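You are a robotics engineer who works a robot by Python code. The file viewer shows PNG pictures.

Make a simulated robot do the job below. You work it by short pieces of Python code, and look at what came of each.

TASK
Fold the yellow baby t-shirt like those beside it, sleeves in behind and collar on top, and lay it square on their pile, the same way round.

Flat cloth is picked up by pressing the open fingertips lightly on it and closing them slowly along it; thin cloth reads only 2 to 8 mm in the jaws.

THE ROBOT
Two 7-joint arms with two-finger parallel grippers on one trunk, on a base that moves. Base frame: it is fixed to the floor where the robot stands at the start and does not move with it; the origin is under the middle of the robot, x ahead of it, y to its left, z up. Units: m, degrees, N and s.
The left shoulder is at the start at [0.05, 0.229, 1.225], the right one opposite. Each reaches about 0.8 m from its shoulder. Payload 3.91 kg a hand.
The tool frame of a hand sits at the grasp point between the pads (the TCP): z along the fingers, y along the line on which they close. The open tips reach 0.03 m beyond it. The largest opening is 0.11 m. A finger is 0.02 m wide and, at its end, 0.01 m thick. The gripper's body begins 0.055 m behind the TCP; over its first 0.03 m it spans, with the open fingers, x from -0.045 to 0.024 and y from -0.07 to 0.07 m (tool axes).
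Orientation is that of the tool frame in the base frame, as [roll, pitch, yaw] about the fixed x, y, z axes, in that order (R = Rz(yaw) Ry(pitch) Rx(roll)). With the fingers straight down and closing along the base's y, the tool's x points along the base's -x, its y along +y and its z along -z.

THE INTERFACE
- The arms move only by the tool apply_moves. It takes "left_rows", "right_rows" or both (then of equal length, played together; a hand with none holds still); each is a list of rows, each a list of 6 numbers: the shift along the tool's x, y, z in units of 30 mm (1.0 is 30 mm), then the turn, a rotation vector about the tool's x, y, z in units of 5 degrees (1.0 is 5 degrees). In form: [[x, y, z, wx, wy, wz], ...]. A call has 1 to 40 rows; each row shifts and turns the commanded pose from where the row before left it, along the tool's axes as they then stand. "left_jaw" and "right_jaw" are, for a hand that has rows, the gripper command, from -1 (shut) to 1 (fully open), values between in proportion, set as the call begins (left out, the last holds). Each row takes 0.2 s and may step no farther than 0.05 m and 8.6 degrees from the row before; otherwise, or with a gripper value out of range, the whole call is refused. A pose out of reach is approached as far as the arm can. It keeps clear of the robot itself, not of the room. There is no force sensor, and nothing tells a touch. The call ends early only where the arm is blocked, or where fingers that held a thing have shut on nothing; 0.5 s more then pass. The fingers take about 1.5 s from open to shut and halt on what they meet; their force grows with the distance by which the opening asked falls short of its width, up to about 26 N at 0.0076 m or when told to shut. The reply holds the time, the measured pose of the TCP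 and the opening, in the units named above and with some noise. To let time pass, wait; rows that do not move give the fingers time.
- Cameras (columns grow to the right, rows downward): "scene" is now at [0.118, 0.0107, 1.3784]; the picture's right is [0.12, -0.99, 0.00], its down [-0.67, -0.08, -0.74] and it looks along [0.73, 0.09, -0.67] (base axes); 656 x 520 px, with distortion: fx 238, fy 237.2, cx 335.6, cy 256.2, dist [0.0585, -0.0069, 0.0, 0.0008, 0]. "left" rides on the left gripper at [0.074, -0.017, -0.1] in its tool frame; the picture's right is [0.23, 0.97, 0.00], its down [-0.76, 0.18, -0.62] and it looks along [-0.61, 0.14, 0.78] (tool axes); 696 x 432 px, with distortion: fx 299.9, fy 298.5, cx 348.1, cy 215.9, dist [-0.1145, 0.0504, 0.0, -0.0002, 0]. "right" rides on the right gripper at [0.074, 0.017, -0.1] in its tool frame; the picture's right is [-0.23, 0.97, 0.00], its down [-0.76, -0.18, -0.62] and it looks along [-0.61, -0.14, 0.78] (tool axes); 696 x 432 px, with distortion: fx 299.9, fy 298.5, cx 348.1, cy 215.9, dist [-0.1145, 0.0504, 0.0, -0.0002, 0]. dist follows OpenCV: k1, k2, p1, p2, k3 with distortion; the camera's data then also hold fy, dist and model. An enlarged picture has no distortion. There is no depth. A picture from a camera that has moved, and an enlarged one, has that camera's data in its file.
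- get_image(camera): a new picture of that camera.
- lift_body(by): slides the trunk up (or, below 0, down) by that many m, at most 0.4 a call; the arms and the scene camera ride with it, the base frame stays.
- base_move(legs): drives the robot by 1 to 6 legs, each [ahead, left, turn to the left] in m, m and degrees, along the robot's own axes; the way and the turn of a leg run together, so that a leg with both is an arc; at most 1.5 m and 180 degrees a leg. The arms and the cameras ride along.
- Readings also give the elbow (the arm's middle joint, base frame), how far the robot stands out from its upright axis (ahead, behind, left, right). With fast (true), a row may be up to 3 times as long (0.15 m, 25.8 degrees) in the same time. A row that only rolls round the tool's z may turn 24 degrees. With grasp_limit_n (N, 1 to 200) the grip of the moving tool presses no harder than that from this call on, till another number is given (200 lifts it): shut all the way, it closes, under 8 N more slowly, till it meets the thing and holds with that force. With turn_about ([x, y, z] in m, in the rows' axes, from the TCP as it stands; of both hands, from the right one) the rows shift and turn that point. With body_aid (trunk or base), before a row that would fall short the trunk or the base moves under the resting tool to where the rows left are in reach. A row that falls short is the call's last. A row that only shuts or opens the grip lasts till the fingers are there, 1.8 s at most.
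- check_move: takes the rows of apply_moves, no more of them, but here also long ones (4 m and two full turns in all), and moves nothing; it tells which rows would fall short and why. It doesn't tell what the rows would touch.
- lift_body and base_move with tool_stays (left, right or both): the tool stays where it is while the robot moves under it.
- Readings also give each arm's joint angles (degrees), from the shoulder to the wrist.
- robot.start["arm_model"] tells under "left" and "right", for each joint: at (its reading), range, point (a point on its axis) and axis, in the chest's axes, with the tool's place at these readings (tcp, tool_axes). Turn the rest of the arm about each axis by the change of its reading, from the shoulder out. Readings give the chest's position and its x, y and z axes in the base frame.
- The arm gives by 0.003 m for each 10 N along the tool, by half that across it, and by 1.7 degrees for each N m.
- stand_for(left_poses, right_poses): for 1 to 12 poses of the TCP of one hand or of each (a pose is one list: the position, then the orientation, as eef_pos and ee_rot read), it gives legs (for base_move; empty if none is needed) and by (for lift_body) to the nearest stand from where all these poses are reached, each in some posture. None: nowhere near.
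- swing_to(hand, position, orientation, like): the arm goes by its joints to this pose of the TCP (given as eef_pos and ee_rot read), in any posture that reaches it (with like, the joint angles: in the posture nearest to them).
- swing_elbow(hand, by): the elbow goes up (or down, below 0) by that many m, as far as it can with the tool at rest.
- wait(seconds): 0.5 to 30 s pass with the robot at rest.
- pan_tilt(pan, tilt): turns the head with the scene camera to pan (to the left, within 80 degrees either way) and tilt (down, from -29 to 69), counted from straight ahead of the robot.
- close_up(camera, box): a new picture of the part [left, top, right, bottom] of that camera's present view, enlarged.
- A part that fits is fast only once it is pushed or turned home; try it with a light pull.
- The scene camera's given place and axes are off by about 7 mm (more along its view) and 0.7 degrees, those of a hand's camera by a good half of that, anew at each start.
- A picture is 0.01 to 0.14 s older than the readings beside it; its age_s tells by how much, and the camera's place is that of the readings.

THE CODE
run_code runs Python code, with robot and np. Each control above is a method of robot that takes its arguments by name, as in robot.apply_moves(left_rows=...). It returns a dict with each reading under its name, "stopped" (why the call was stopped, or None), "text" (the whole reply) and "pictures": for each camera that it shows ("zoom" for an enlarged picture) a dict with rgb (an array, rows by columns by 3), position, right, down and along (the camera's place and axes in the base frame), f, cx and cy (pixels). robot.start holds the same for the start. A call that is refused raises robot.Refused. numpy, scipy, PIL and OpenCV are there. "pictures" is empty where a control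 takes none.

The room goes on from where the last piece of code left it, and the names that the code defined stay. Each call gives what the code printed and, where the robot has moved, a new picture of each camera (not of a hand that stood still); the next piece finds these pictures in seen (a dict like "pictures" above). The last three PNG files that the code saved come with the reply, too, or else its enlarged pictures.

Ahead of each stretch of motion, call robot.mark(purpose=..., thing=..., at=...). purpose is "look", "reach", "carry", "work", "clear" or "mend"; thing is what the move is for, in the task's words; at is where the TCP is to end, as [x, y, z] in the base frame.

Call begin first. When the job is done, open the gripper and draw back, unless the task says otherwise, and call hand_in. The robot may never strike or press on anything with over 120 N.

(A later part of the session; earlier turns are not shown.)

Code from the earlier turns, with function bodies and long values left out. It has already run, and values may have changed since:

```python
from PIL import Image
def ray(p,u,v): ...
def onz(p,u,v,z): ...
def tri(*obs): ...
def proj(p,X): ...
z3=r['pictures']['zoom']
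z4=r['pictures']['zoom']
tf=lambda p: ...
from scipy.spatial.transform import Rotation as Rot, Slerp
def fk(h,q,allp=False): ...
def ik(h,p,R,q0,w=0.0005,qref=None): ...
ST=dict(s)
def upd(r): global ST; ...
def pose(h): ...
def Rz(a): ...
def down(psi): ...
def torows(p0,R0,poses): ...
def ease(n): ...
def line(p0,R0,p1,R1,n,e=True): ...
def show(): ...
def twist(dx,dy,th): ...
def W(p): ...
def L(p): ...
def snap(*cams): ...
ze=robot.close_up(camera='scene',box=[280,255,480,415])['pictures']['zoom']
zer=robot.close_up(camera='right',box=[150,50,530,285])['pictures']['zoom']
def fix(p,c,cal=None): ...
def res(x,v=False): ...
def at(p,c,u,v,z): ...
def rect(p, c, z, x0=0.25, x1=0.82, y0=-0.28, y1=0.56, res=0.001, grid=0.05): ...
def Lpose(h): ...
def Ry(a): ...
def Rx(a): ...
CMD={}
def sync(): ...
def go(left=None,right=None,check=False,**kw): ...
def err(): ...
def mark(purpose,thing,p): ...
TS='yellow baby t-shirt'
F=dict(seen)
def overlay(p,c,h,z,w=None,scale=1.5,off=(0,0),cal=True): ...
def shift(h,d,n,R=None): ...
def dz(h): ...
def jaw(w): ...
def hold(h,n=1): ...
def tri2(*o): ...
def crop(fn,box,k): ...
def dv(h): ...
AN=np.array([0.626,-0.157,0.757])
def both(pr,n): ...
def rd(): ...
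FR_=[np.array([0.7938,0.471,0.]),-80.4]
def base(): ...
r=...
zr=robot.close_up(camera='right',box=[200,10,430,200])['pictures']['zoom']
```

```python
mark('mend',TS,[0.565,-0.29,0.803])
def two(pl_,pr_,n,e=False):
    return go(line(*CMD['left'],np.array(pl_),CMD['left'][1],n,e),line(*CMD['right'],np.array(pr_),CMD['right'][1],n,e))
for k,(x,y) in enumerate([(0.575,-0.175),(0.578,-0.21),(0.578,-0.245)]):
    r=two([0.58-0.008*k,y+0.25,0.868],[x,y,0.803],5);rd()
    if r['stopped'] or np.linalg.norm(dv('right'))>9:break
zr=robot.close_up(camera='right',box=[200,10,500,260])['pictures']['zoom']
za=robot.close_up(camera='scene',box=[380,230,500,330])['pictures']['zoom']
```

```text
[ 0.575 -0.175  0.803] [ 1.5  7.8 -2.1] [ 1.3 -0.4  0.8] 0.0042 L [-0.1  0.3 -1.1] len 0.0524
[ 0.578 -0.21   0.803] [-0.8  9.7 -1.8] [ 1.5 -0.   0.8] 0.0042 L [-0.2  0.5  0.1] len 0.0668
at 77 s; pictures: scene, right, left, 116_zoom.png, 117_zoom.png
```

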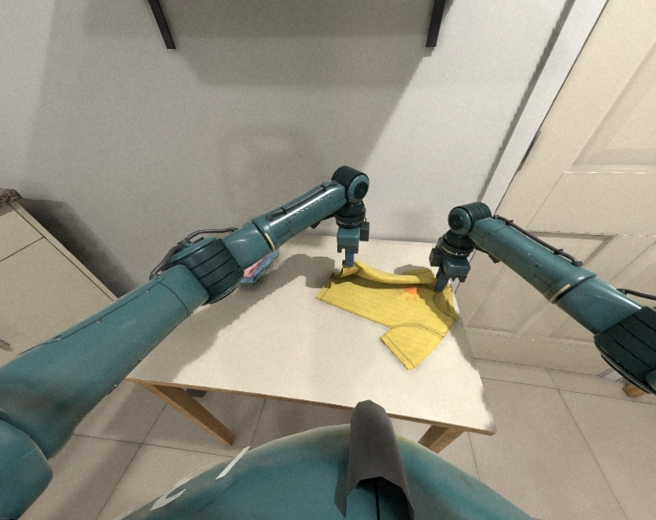

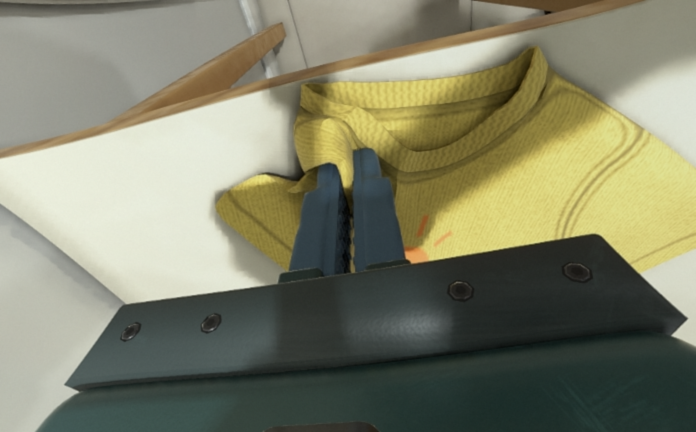

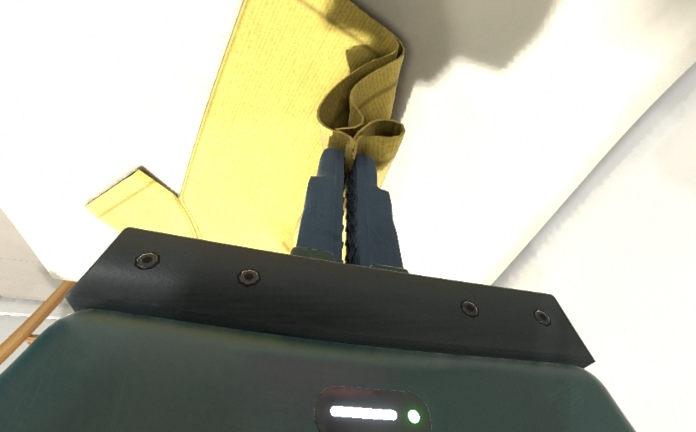

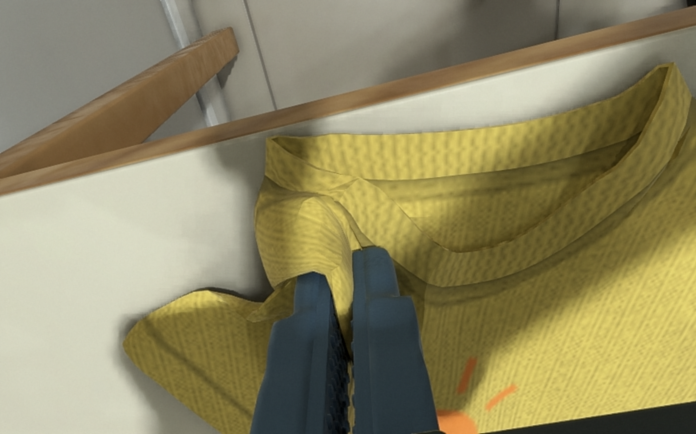

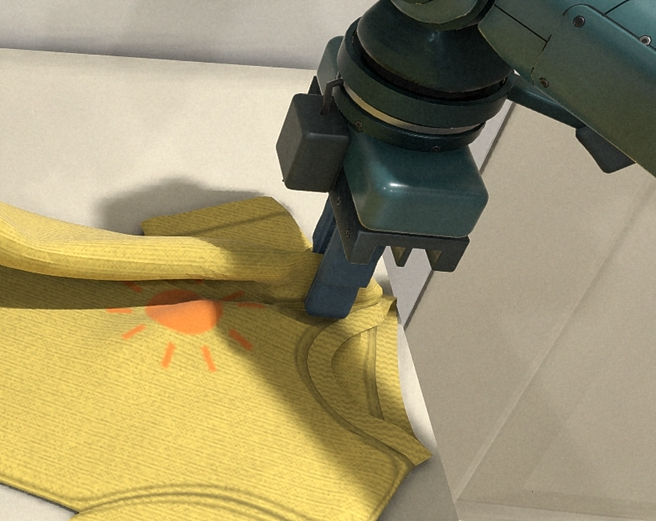

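```python
for k,(x,y) in enumerate([(0.576,-0.24),(0.574,-0.265),(0.572,-0.285),(0.570,-0.30)]):
    r=two([0.562-0.007*k,y+0.258,0.868],[x,y,0.804],4);rd()
    n=np.linalg.norm(dv('right'))
    if r['stopped'] or n>13 or n<3:break
zr=robot.close_up(camera='right',box=[200,10,500,260])['pictures']['zoom']
za=robot.close_up(camera='scene',box=[390,230,530,350])['pictures']['zoom']
```

```text
[ 0.576 -0.24   0.804] [-0.5  9.9 -2.9] [1.5 0.2 0.8] 0.0042 L [-0.2  0.1 -0.1] len 0.09
[ 0.574 -0.265  0.804] [-0.6  9.2 -3.3] [1.6 0.2 0.9] 0.0042 L [-0.2  0.4  0.1] len 0.1128
[ 0.572 -0.285  0.804] [ 0.   0.8 -0.7] [0. 0. 0.] 0.0042 L [-0.9  0.6  0. ] len 0.1391
at 81 s; pictures: scene, right, left, 122_zoom.png, 123_zoom.png
```

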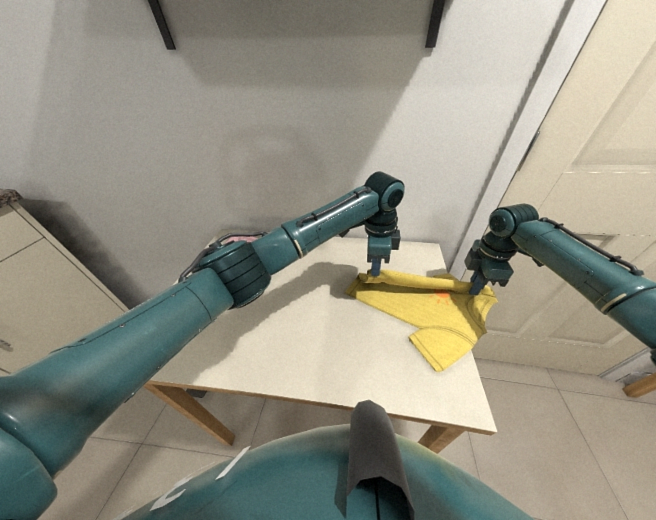

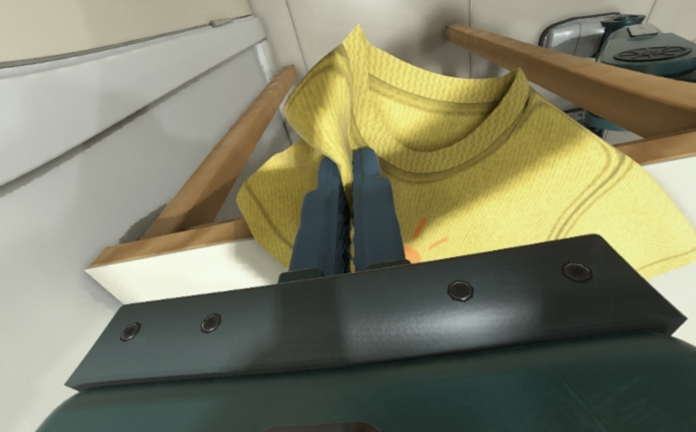

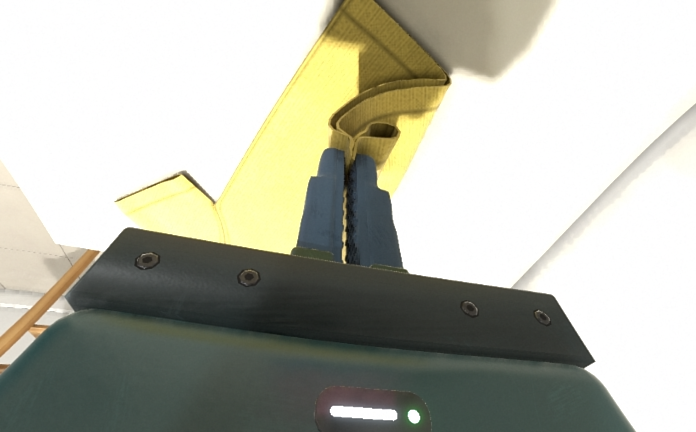

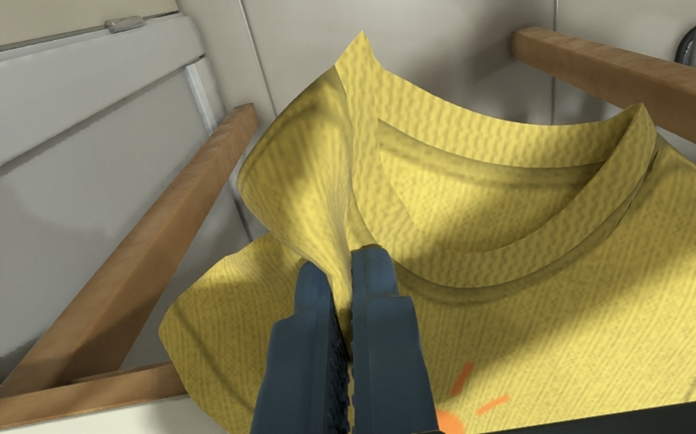

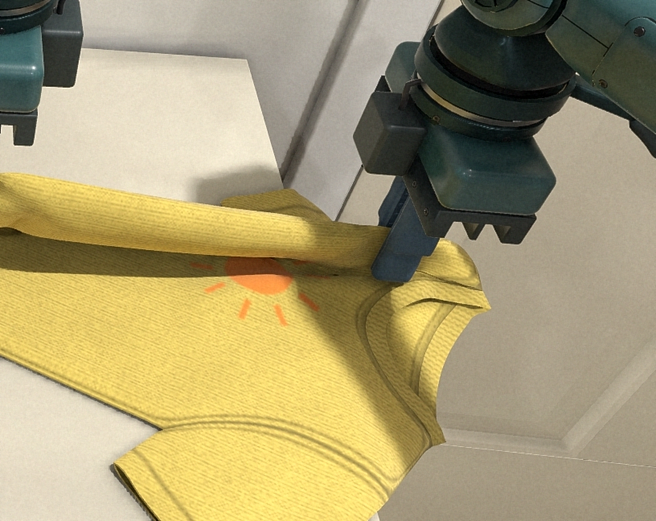

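```python
from scipy.interpolate import CubicSpline, PchipInterpolator
def path(keys,n,e=True):
    # keys: list of (pos,R); smooth curve through them, n rows
    P_=np.array([k[0] for k in keys],float);Rs=Rot.from_matrix([k[1] for k in keys])
    d=np.linalg.norm(np.diff(P_,axis=0),axis=1)+0.05*np.array([(Rs[i+1]*Rs[i].inv()).magnitude() for i in range(len(keys)-1)])+1e-6
    t=np.r_[0,np.cumsum(d)]/d.sum();f=PchipInterpolator(t,P_);sl=Slerp(t,Rs)
    u=np.clip(ease(n) if e else np.arange(1,n+1)/n,0,t[-1])
    return [(f(x),sl(x).as_matrix()) for x in u]
def path2(kl,kr,n,e=True):
    # both hands on one time line
    PL=np.array([k[0] for k in kl],float);PR=np.array([k[0] for k in kr],float)
    d=np.maximum(np.linalg.norm(np.diff(PL,axis=0),axis=1),np.linalg.norm(np.diff(PR,axis=0),axis=1))+0.004
    t=np.r_[0,np.cumsum(d)];t/=t[-1];u=np.clip(ease(n) if e else np.arange(1,n+1)/n,0,1);out=[]
    for P_,k in((PL,kl),(PR,kr)):
        f=PchipInterpolator(t,P_);sl=Slerp(t,Rot.from_matrix([x[1] for x in k]))
        out.append([(f(x),sl(x).as_matrix()) for x in u])
    return out
def tip(p,R): return (np.array(p,float)-R[:,2]*0.03,R)
RL=lambda a:Ry(-a)@down(90);RR=lambda a:Ry(-a)@down(270)
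print(RL(30)[:,2])
kl=[CMD['left'],tip([0.555,-0.022,0.86],RL(0)),tip([0.60,0.07,0.96],RL(10)),tip([0.645,0.157,1.05],RL(22))]
kr=[CMD['right'],tip([0.572,-0.283,0.845],RR(0)),tip([0.60,-0.192,0.96],RR(10)),tip([0.645,-0.105,1.05],RR(22))]
pl,pr=path2(kl,kr,22)
print(max(np.linalg.norm(a[0]-b[0]) for a,b in zip(pl,pr)))
t=go(pl,pr,check=True);print(t)
if t.startswith('every'):
    mark('work',TS,pl[-1][0]);go(pl,pr);err()
    za=robot.close_up(camera='scene',box=[240,110,500,360])['pictures']['zoom']
```

```text
[ 0.5   -0.    -0.866]
0.2652367219701292
every row is in reach
left [0.6335 0.1576 1.0779] d(mm) [-0.2  0.6  0.1] rot [ 0.1 -0.1 -0.2] w 0.004 [87.5, 19.7, -55.7, 65.8, 57.9, -101.6, -54.3]
right [ 0.6343 -0.1046  1.0772] d(mm) [ 0.6  0.4 -0.6] rot [-0.   0.1  0. ] w 0.0042 [88.6, 11.5, -56.3, 60.7, 55.5, -101.3, -51.6]
at 86 s; pictures: scene, right, left, 127_zoom.png
```

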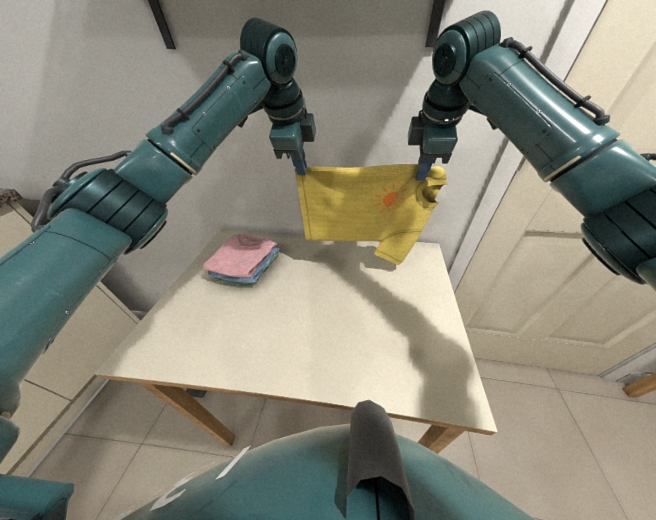

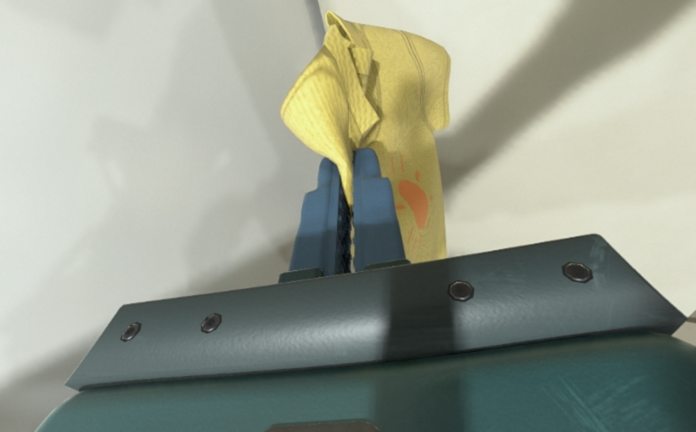

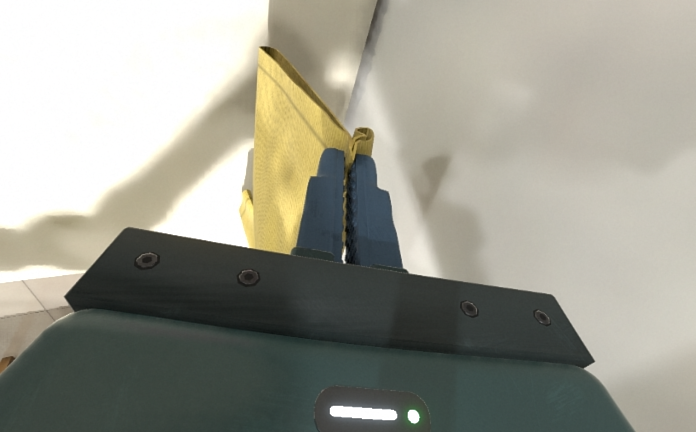

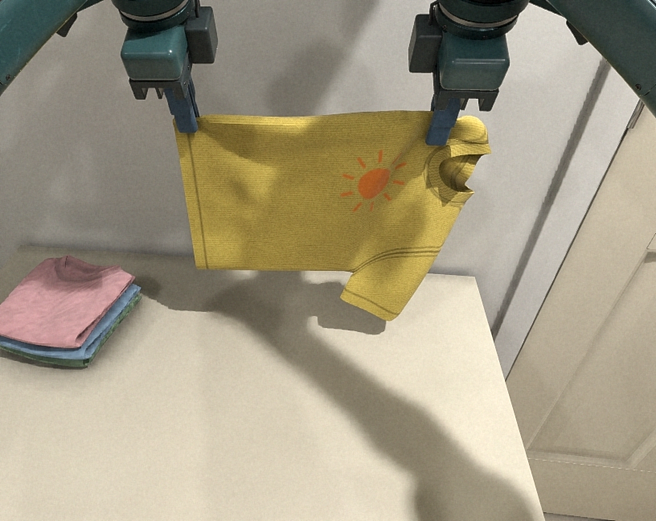

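```python
J=dict(seen)
print('cuff low',tri2(('s',za,341,298),('r',J['right'],449,128)))
print('cuff tip',tri2(('s',za,392,320),('r',J['right'],449,52)))
print('hem corner',tri2(('s',za,197,269),('l',J['left'],261,47)))
print('pit',tri2(('s',za,352,272),('r',J['right'],434,133)))
print('collar low',tri2(('s',za,474,193),('r',J['right'],328,13)))
zr=robot.close_up(camera='right',box=[240,0,520,230])['pictures']['zoom']
zl=robot.close_up(camera='left',box=[200,30,480,260])['pictures']['zoom']
z=robot.close_up(camera='scene',box=[360,150,460,280])['pictures']['zoom']
```

```text
cuff low (array([ 0.63  , -0.0293,  0.8277]), [0.0009, 0.0009])
cuff tip (array([ 0.6305, -0.1019,  0.7933]), [0.0004, 0.0004])
hem corner (array([0.6335, 0.1659, 0.8562]), [0.0025, 0.0025])
pit (array([ 0.6404, -0.0404,  0.864 ]), [0.0003, 0.0003])
collar low (array([ 0.6752, -0.1716,  0.9672]), [0.0016, 0.0016])
at 89 s; pictures: 129_zoom.png, 130_zoom.png, 131_zoom.png
```

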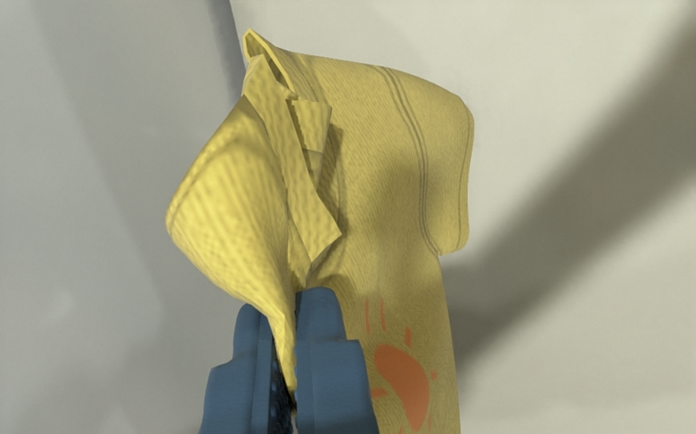

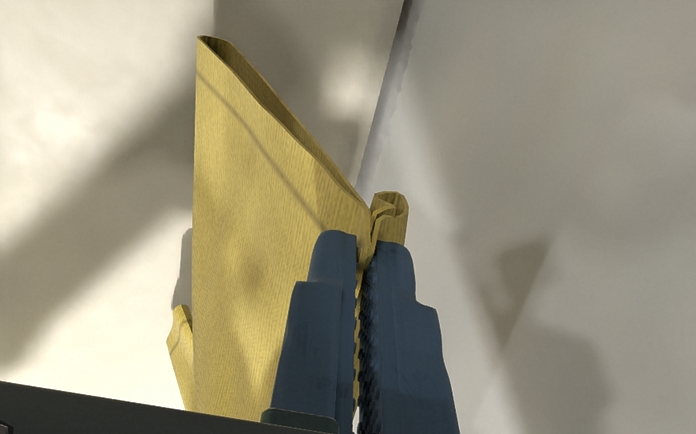

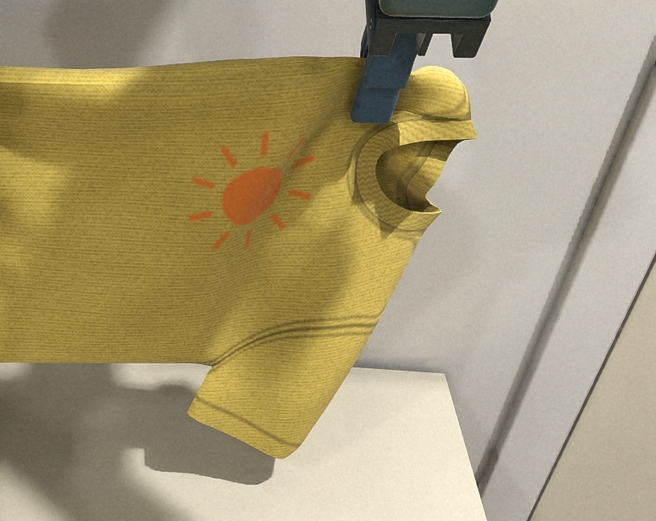

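```python
YL,YR=0.157,-0.105
def keys(K):
    return [CMD['left']]+[tip([x,YL,z],RL(a)) for x,z,a in K],[CMD['right']]+[tip([x,YR,z],RR(a)) for x,z,a in K]
K1=[(0.672,1.028,26),(0.655,1.008,27),(0.615,0.996,28),(0.565,0.955,30)]
K2=[(0.40,0.79,38),(0.385,0.772,40)]
pl,pr=path2(*keys(K1+K2),30);print(go(pl,pr,check=True))
pl,pr=path2(*keys(K1),14)
mark('work',TS,pl[-1][0]);go(pl,pr);err()
za=robot.close_up(camera='scene',box=[260,150,480,330])['pictures']['zoom']
```

```text
every row is in reach
left [0.5496 0.1579 0.9804] d(mm) [-0.4  0.9 -0.6] rot [ 0.2  0.1 -0.2] w 0.004 [70.0, 35.0, -58.3, 103.0, 51.3, -96.4, -35.7]
right [ 0.5505 -0.1044  0.9802] d(mm) [ 0.5  0.6 -0.8] rot [0.1 0.3 0. ] w 0.0042 [71.4, 26.0, -60.3, 99.0, 48.6, -98.5, -32.0]
at 93 s; pictures: scene, right, left, 134_zoom.png
```

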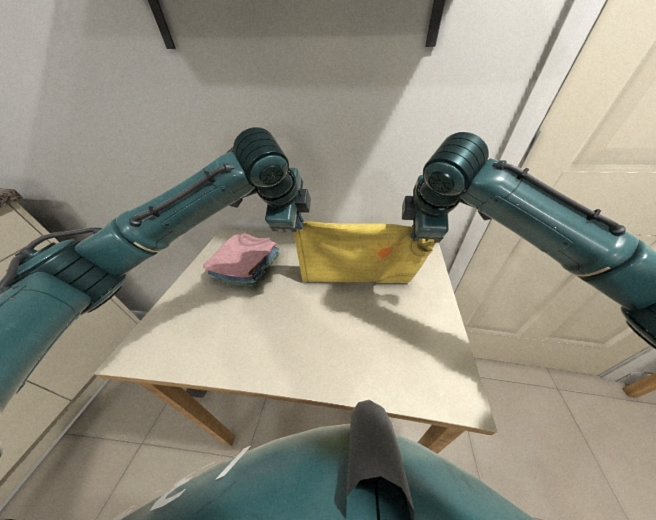

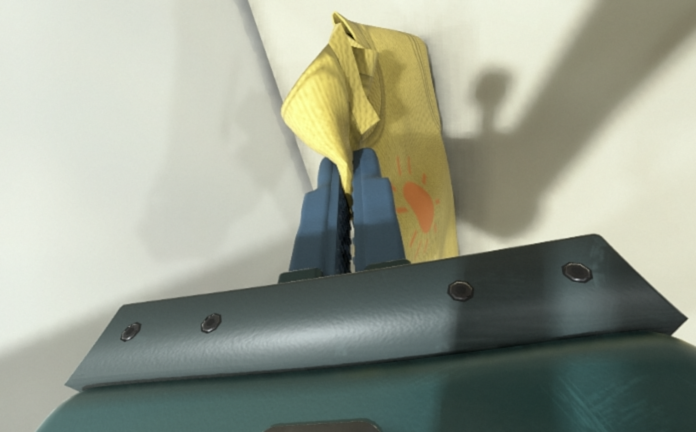

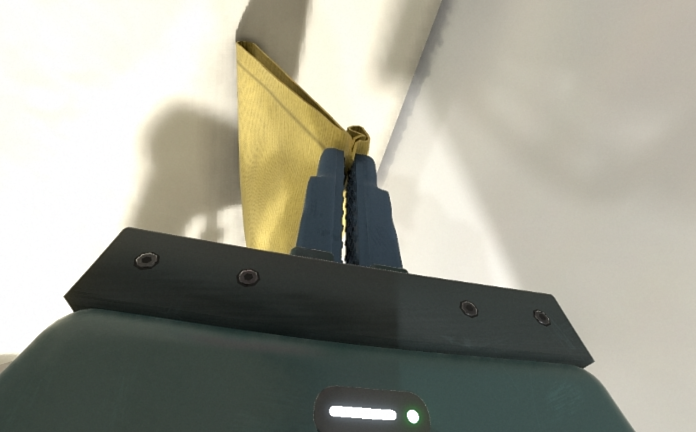

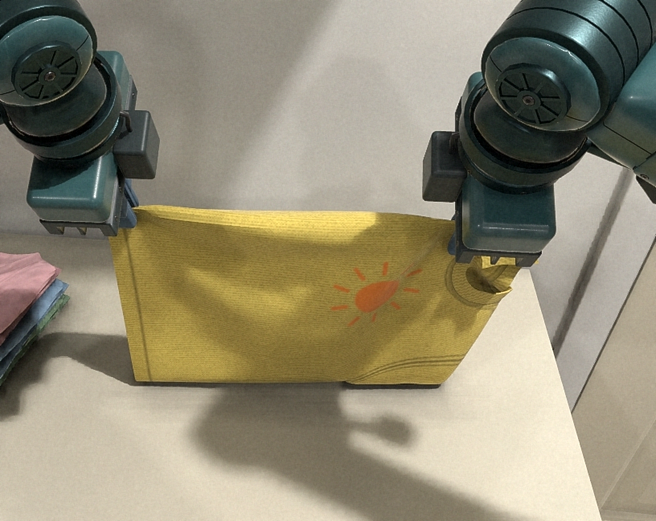

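```python
K2=[(0.535,0.94,32),(0.42,0.825,44),(0.385,0.782,50)]
pl,pr=path2(*keys(K2),16);t=go(pl,pr,check=True);print(t)
if t.startswith('every'):
    mark('work',TS,pl[-1][0]);go(pl,pr);err();print(ST['left_elbow'],ST['right_elbow'])
    za=robot.close_up(camera='scene',box=[250,220,490,410])['pictures']['zoom']
```

```text
every row is in reach
left [0.3606 0.158  0.8012] d(mm) [-1.4  1.  -0.1] rot [-0.2  0.2 -0.2] w 0.004 [33.6, 50.6, -82.7, 136.7, -10.6, -85.1, -3.6]
right [ 0.3621 -0.1049  0.7999] d(mm) [ 0.1  0.1 -1.4] rot [ 0.1  0.2 -0.1] w 0.004 [40.7, 38.3, -89.9, 132.1, -9.1, -93.7, -0.8]
[1.2721, 0.3771, 0.9401] [0.4299, 0.1909, 0.9219]
at 98 s; pictures: scene, right, left, 138_zoom.png
```

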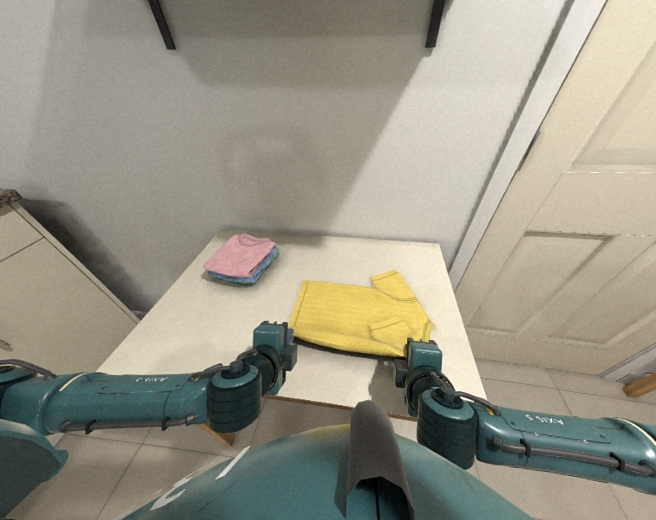

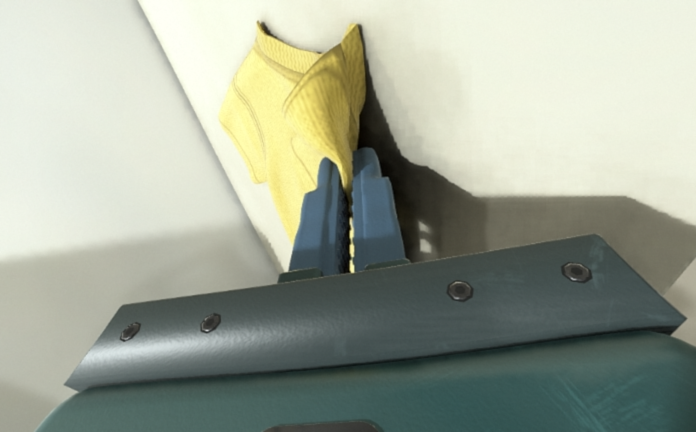

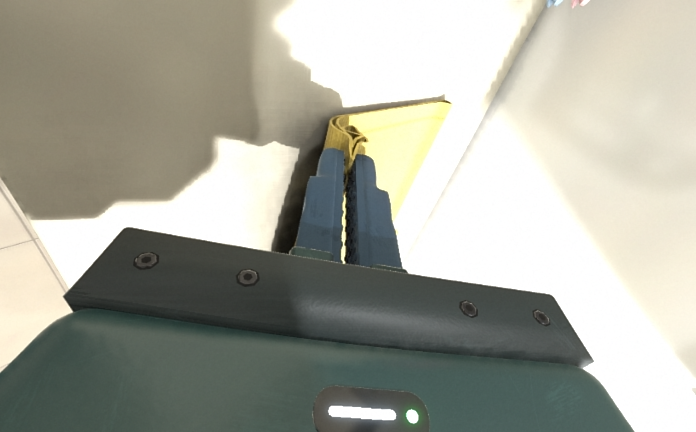

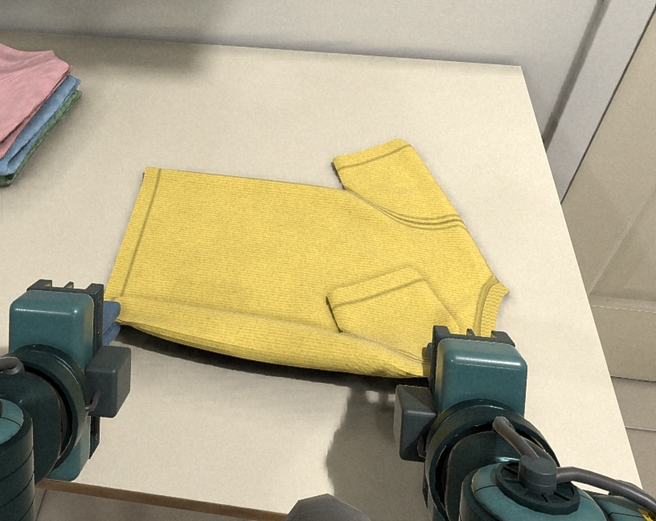

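```python
K_=dict(seen)
zl=robot.close_up(camera='left',box=[280,80,460,200])['pictures']['zoom']
zr=robot.close_up(camera='right',box=[200,0,420,220])['pictures']['zoom']
Image.fromarray(zl['rgb']).save('zl.png');Image.fromarray(zr['rgb']).save('zr.png')
Image.fromarray(rect(za,'s',0.765,0.29,0.70,-0.27,0.25,0.0006)).save('shirt.png')
```

```text
at 98 s; pictures: zl.png, zr.png, shirt.png
```

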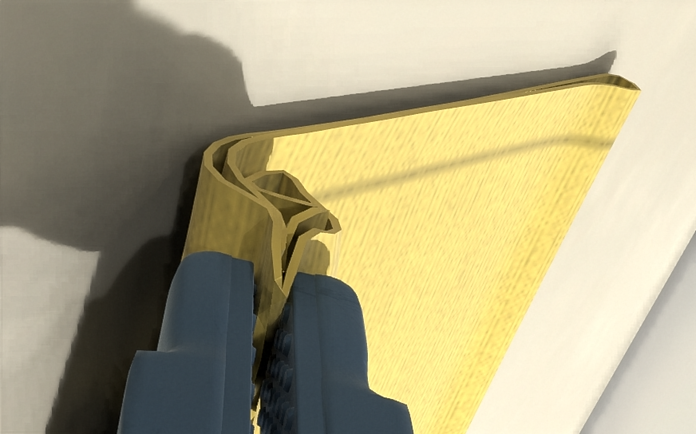

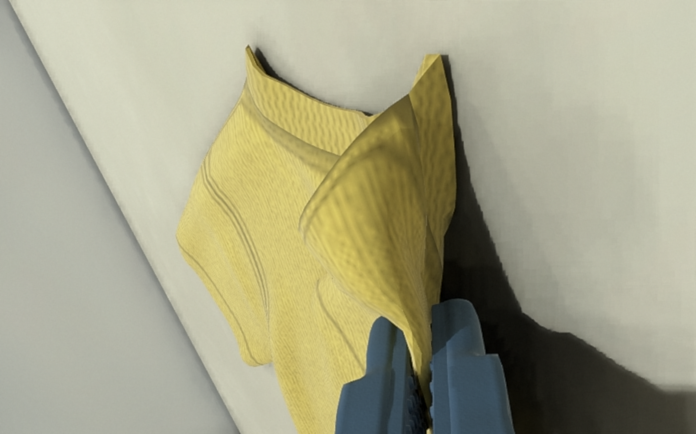

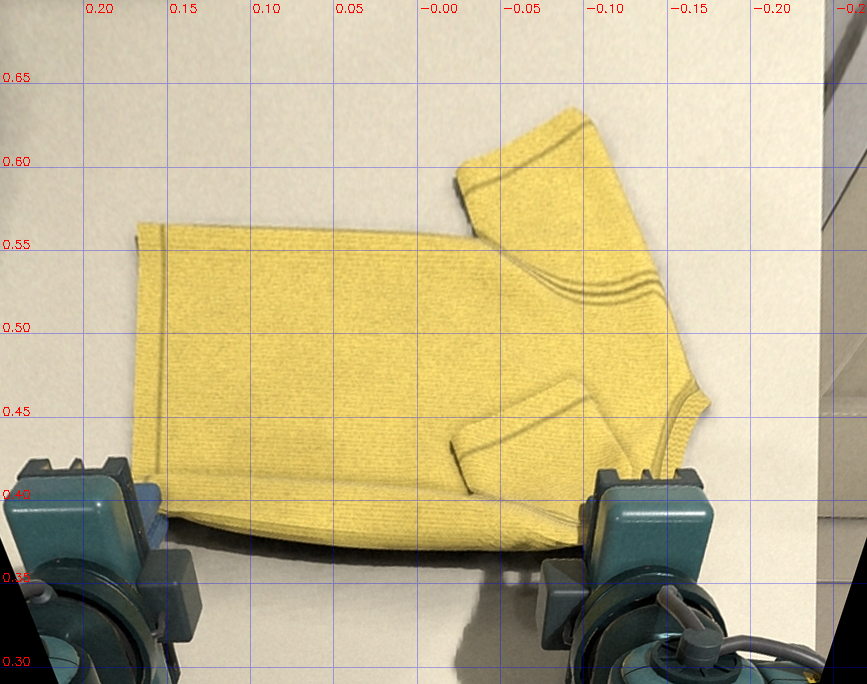

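```python
pl,pr=path2(*keys([(0.360,0.779,45)]),5);t=go(pl,pr,check=True);print(t)
if t.startswith('every'):
    mark('work',TS,pl[-1][0]);go(pl,pr);err()
    K3=snap('left')
    mark('clear',TS,[0.36,YL,0.89])
    go(hold('left',2),hold('right',2),left_jaw=jaw(0.018),right_jaw=jaw(0.018))
    pl,pr=path2(*keys([(0.333,0.797,36),(0.335,0.83,28),(0.37,0.875,15)]),11);t=go(pl,pr,check=True);print(t)
    if t.startswith('every'):
        go(pl,pr);err()
    za=robot.close_up(camera='scene',box=[250,220,490,410])['pictures']['zoom']
    Image.fromarray(za['rgb']).save('za.png')
    Image.fromarray(rect(za,'s',0.763,0.29,0.70,-0.27,0.25,0.0006)).save('shirt.png')
```

```text
every row is in reach
left [0.338  0.1582 0.8003] d(mm) [-0.8  1.2  0.1] rot [ 0.1 -0.1  0.2] w 0.004 [32.7, 50.6, -82.3, 139.8, -6.5, -88.7, -4.4]
right [ 0.3391 -0.1049  0.7991] d(mm) [ 0.3  0.1 -1.1] rot [ 0.1 -0.  -0.1] w 0.004 [39.4, 38.2, -89.1, 135.2, -5.0, -96.7, -1.4]
left hand would fall short: row 3, 4, 5, 6, 7 (row 3: joint 4 at its end (1 is at the shoulder); short by 0.008 m and 2.0 degrees; another posture of the arm reaches the last pose; with body_aid the robot looks for a place from which the rows are in reach)
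at 100 s; pictures: scene, right, left, za.png, shirt.png
```

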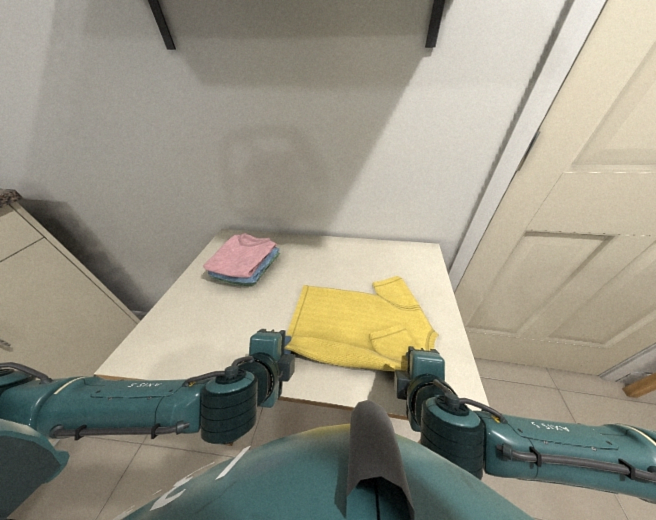

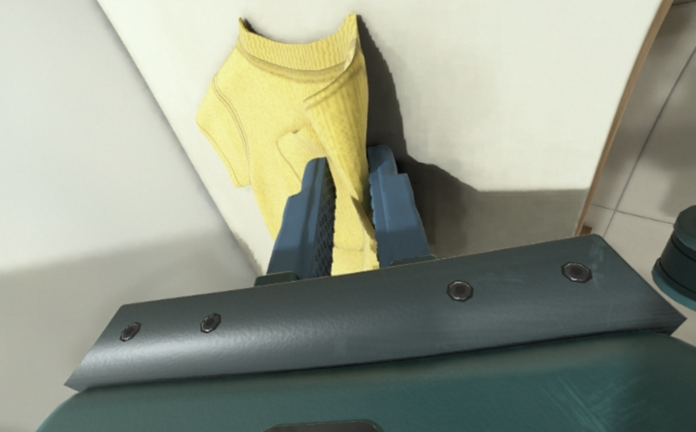

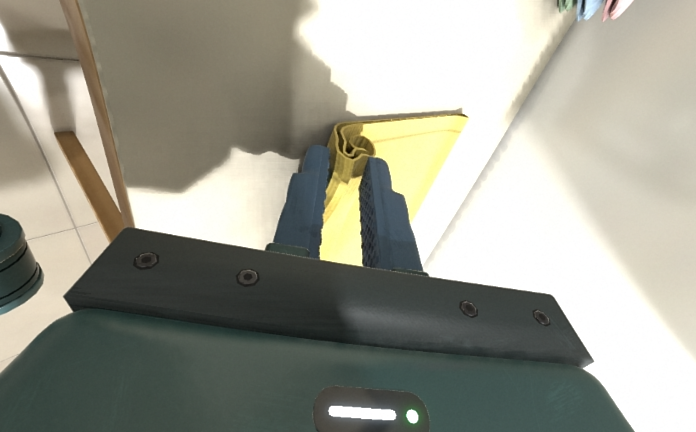

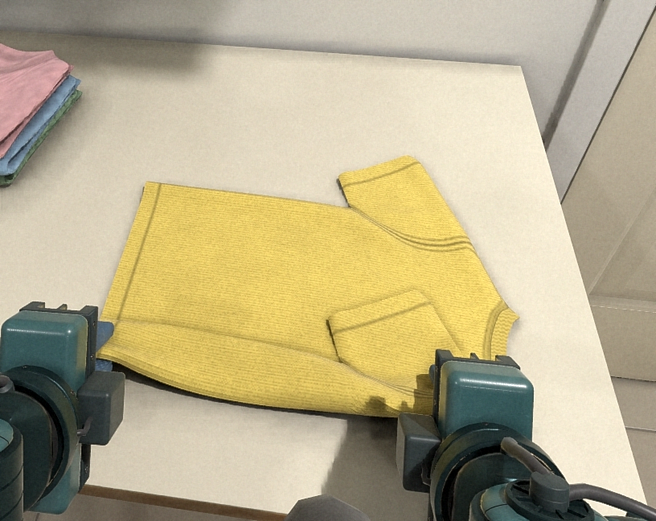

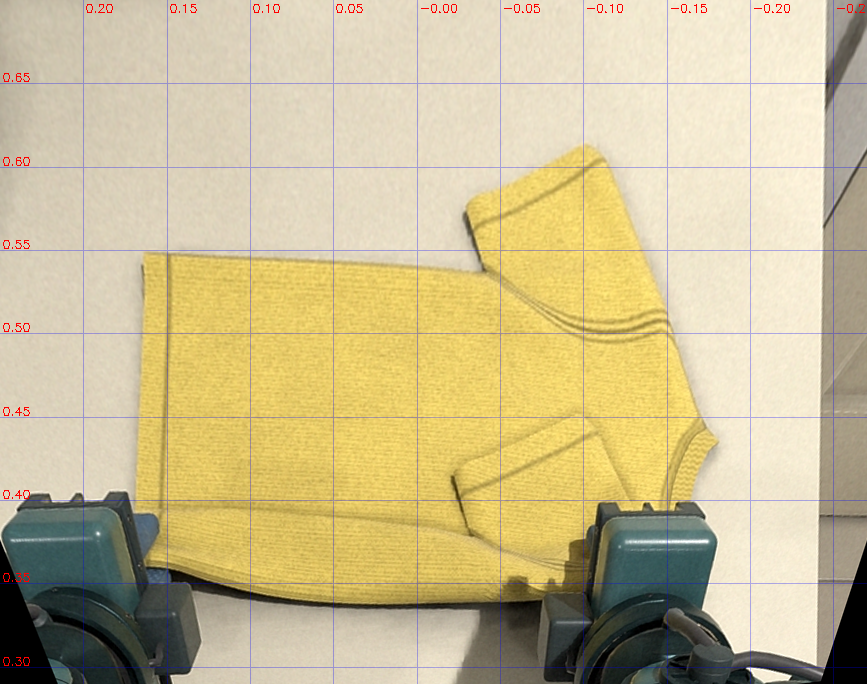

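```python
r=upd(robot.lift_body(by=0.05,tool_stays='both'));print(r['stopped'],ST['chest position']);err();sync()
pl,pr=path2(*keys([(0.335,0.797,42),(0.335,0.83,30),(0.38,0.875,12)]),11);t=go(pl,pr,check=True);print(t)
if t.startswith('every'):
    go(pl,pr);err()
    za=robot.close_up(camera='scene',box=[250,240,490,420])['pictures']['zoom']
    Image.fromarray(za['rgb']).save('za.png')
    Image.fromarray(rect(za,'s',0.763,0.29,0.70,-0.27,0.25,0.0006)).save('shirt.png')
```

```text
None [0.7952, 0.4708, 1.1643]
left [0.3385 0.1577 0.7995] d(mm) [-0.2  0.7 -0.7] rot [ 0.1 -0.1  0.1] w 0.0178 [29.8, 49.4, -86.0, 131.8, -12.5, -82.3, -0.6]
right [ 0.3392 -0.1048  0.7985] d(mm) [ 0.4  0.2 -1.7] rot [ 0.1 -0.  -0.1] w 0.0178 [36.7, 38.0, -93.0, 127.6, -10.1, -89.8, 2.3]
every row is in reach
left [0.374  0.1572 0.9041] d(mm) [ 0.2  0.2 -0.2] rot [ 0.   0.3 -0.1] w 0.0178 [50.1, 44.5, -62.3, 128.2, 55.1, -101.0, -18.5]
right [ 0.3739 -0.1047  0.9047] d(mm) [0.1 0.3 0.4] rot [-0.  -0.  -0.1] w 0.0181 [56.0, 34.8, -69.5, 124.5, 54.4, -102.5, -11.5]
at 104 s; pictures: scene, right, left, za.png, shirt.png
```

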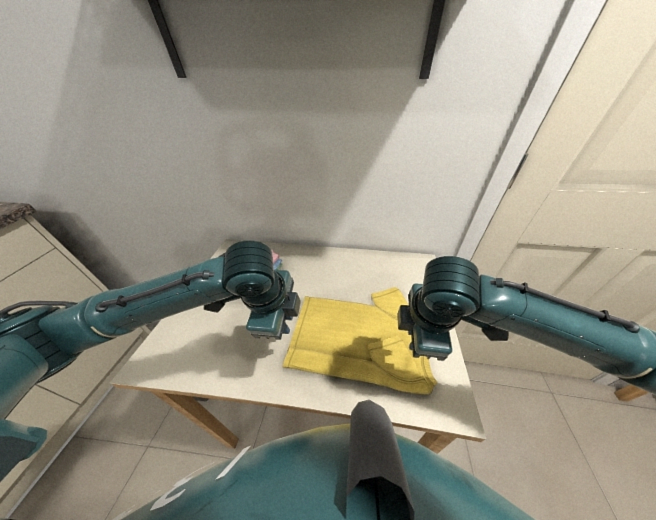

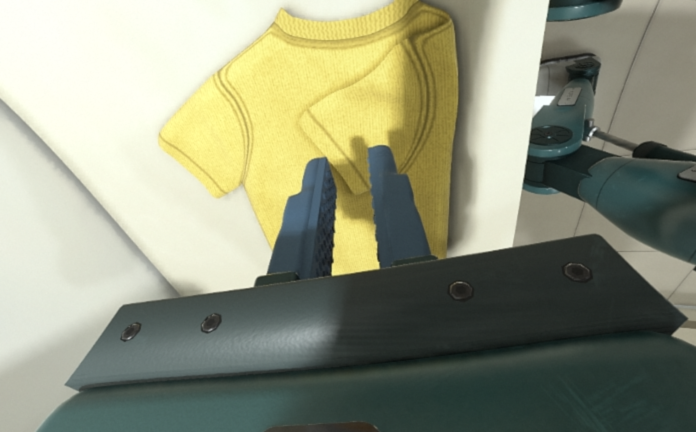

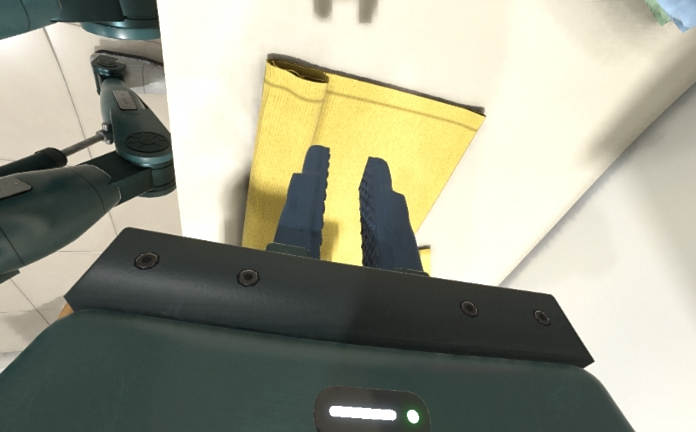

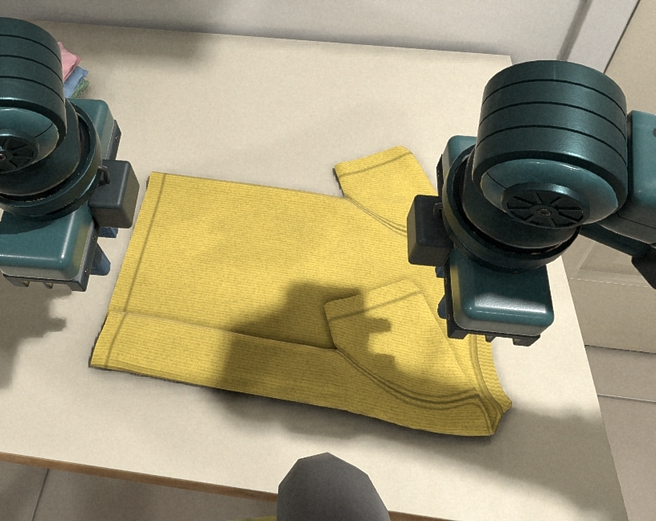

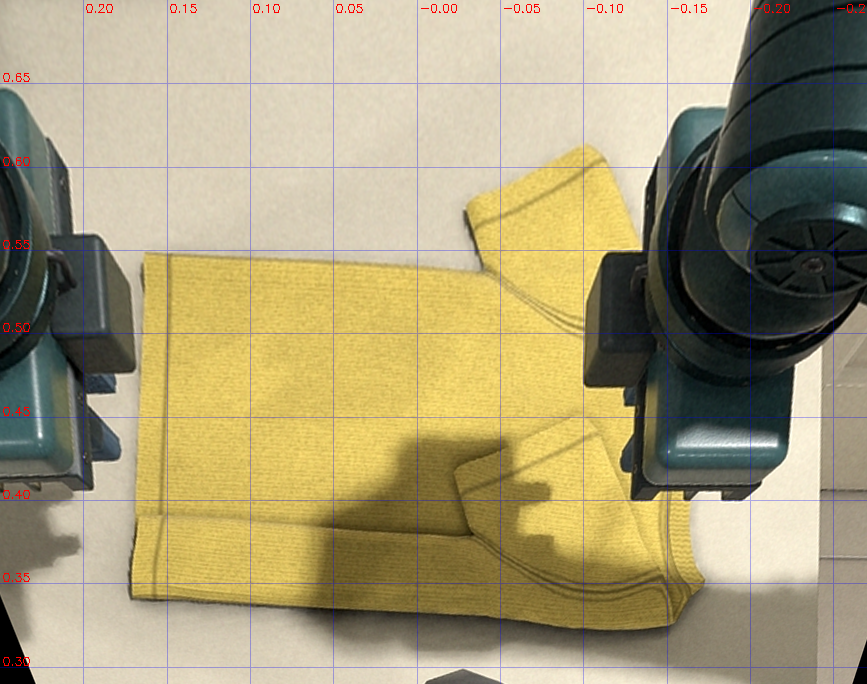

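```python
M0=dict(seen);zM=za
def cr(p,u,v,h,S=400): return np.array(Image.fromarray(p['rgb']).crop((u-h,v-h,u+h,v+h)).resize((S,S),Image.BICUBIC))
a=np.hstack([cr(zer,125,184,35),cr(ze,429,130,30),cr(z4,218,297,35)])
b=np.hstack([cr(zer,478,108,35),cr(z3,492,363,30),cr(F['right'],295,170,35)])
Image.fromarray(np.vstack([a,b])).save('cmp.png')
Image.fromarray(np.hstack([rect(M0['left'],'l',0.761,0.29,0.66,-0.0,0.22,0.0006),rect(M0['right'],'r',0.761,0.29,0.66,-0.22,0.02,0.0006)])).save('hands.png')
```

```text
at 104 s; pictures: cmp.png, hands.png
```

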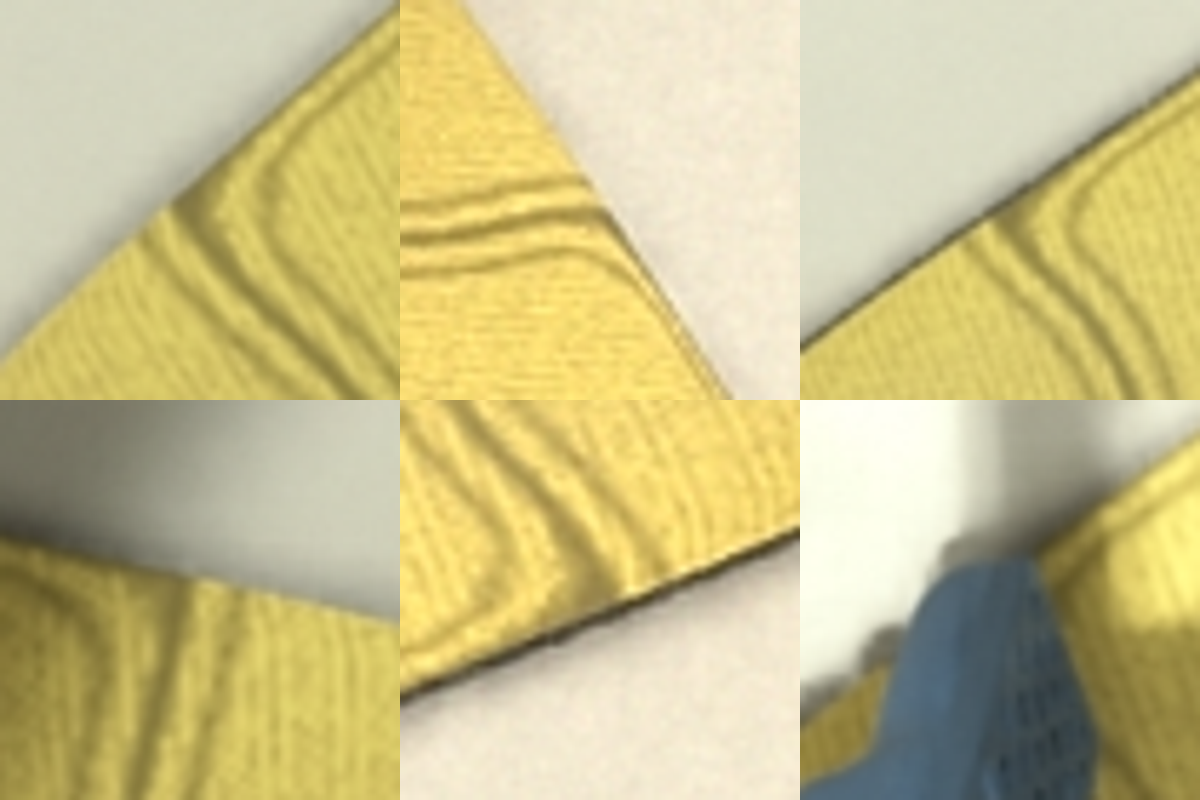

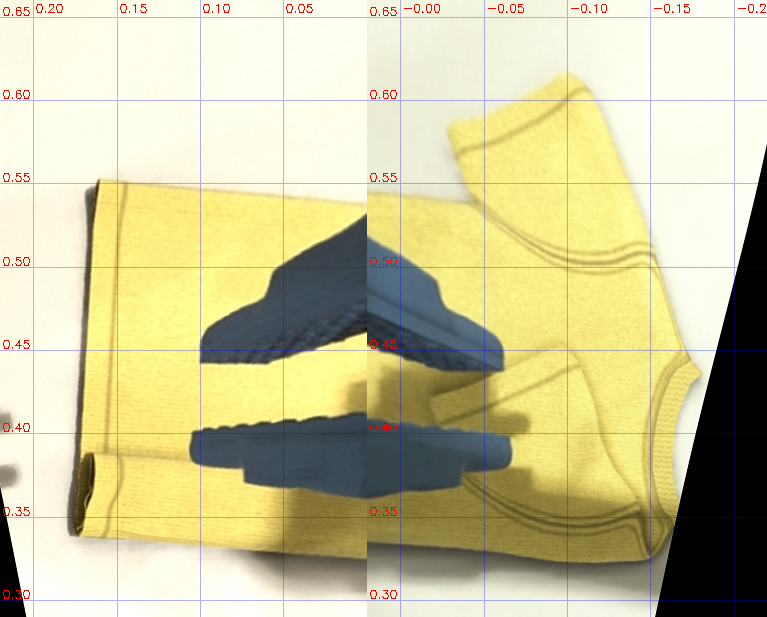

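```python
RLa=lambda a,yaw=0:Rz(yaw)@Ry(-a)@down(90);RRa=lambda a,yaw=0:Rz(yaw)@Ry(-a)@down(270)
kl=[CMD['left'],tip([0.50,0.148,0.835],RLa(2,-2)),tip([0.536,0.146,0.775],RLa(-2,-3))]
kr=[CMD['right'],tip([0.54,-0.092,0.835],RRa(2,18)),tip([0.593,-0.090,0.775],RRa(-2,25))]
pl,pr=path2(kl,kr,12);t=go(pl,pr,check=True);print(t)
if t.startswith('every'):
    mark('reach',TS,[0.536,0.146,0.793]);go(pl,pr,left_jaw=jaw(0.037),right_jaw=jaw(0.037));err()
    N0=snap('left','right')
    Image.fromarray(np.vstack([overlay(N0['right'],'r','right',0.763,cal=False,scale=2)[100:550,300:1100],overlay(N0['left'],'l','left',0.763,cal=False,scale=2)[100:550,300:1100]])).save('ov.png')
    za=robot.close_up(camera='scene',box=[270,240,460,400])['pictures']['zoom'];Image.fromarray(za['rgb']).save('za.png')
```

```text
every row is in reach
left [0.5373 0.1454 0.8048] d(mm) [ 0.2 -0.5 -0.2] rot [-0.1  0.2 -0.1] w 0.037 [57.7, 21.8, -65.8, 67.8, 59.9, -89.8, -52.7]
right [ 0.5936 -0.0896  0.8051] d(mm) [-0.4 -0.1  0.1] rot [-0.   0.3  0.3] w 0.037 [67.4, 2.2, -71.8, 34.7, 63.6, -83.1, -84.6]
at 107 s; pictures: scene, right, left, ov.png, za.png
```

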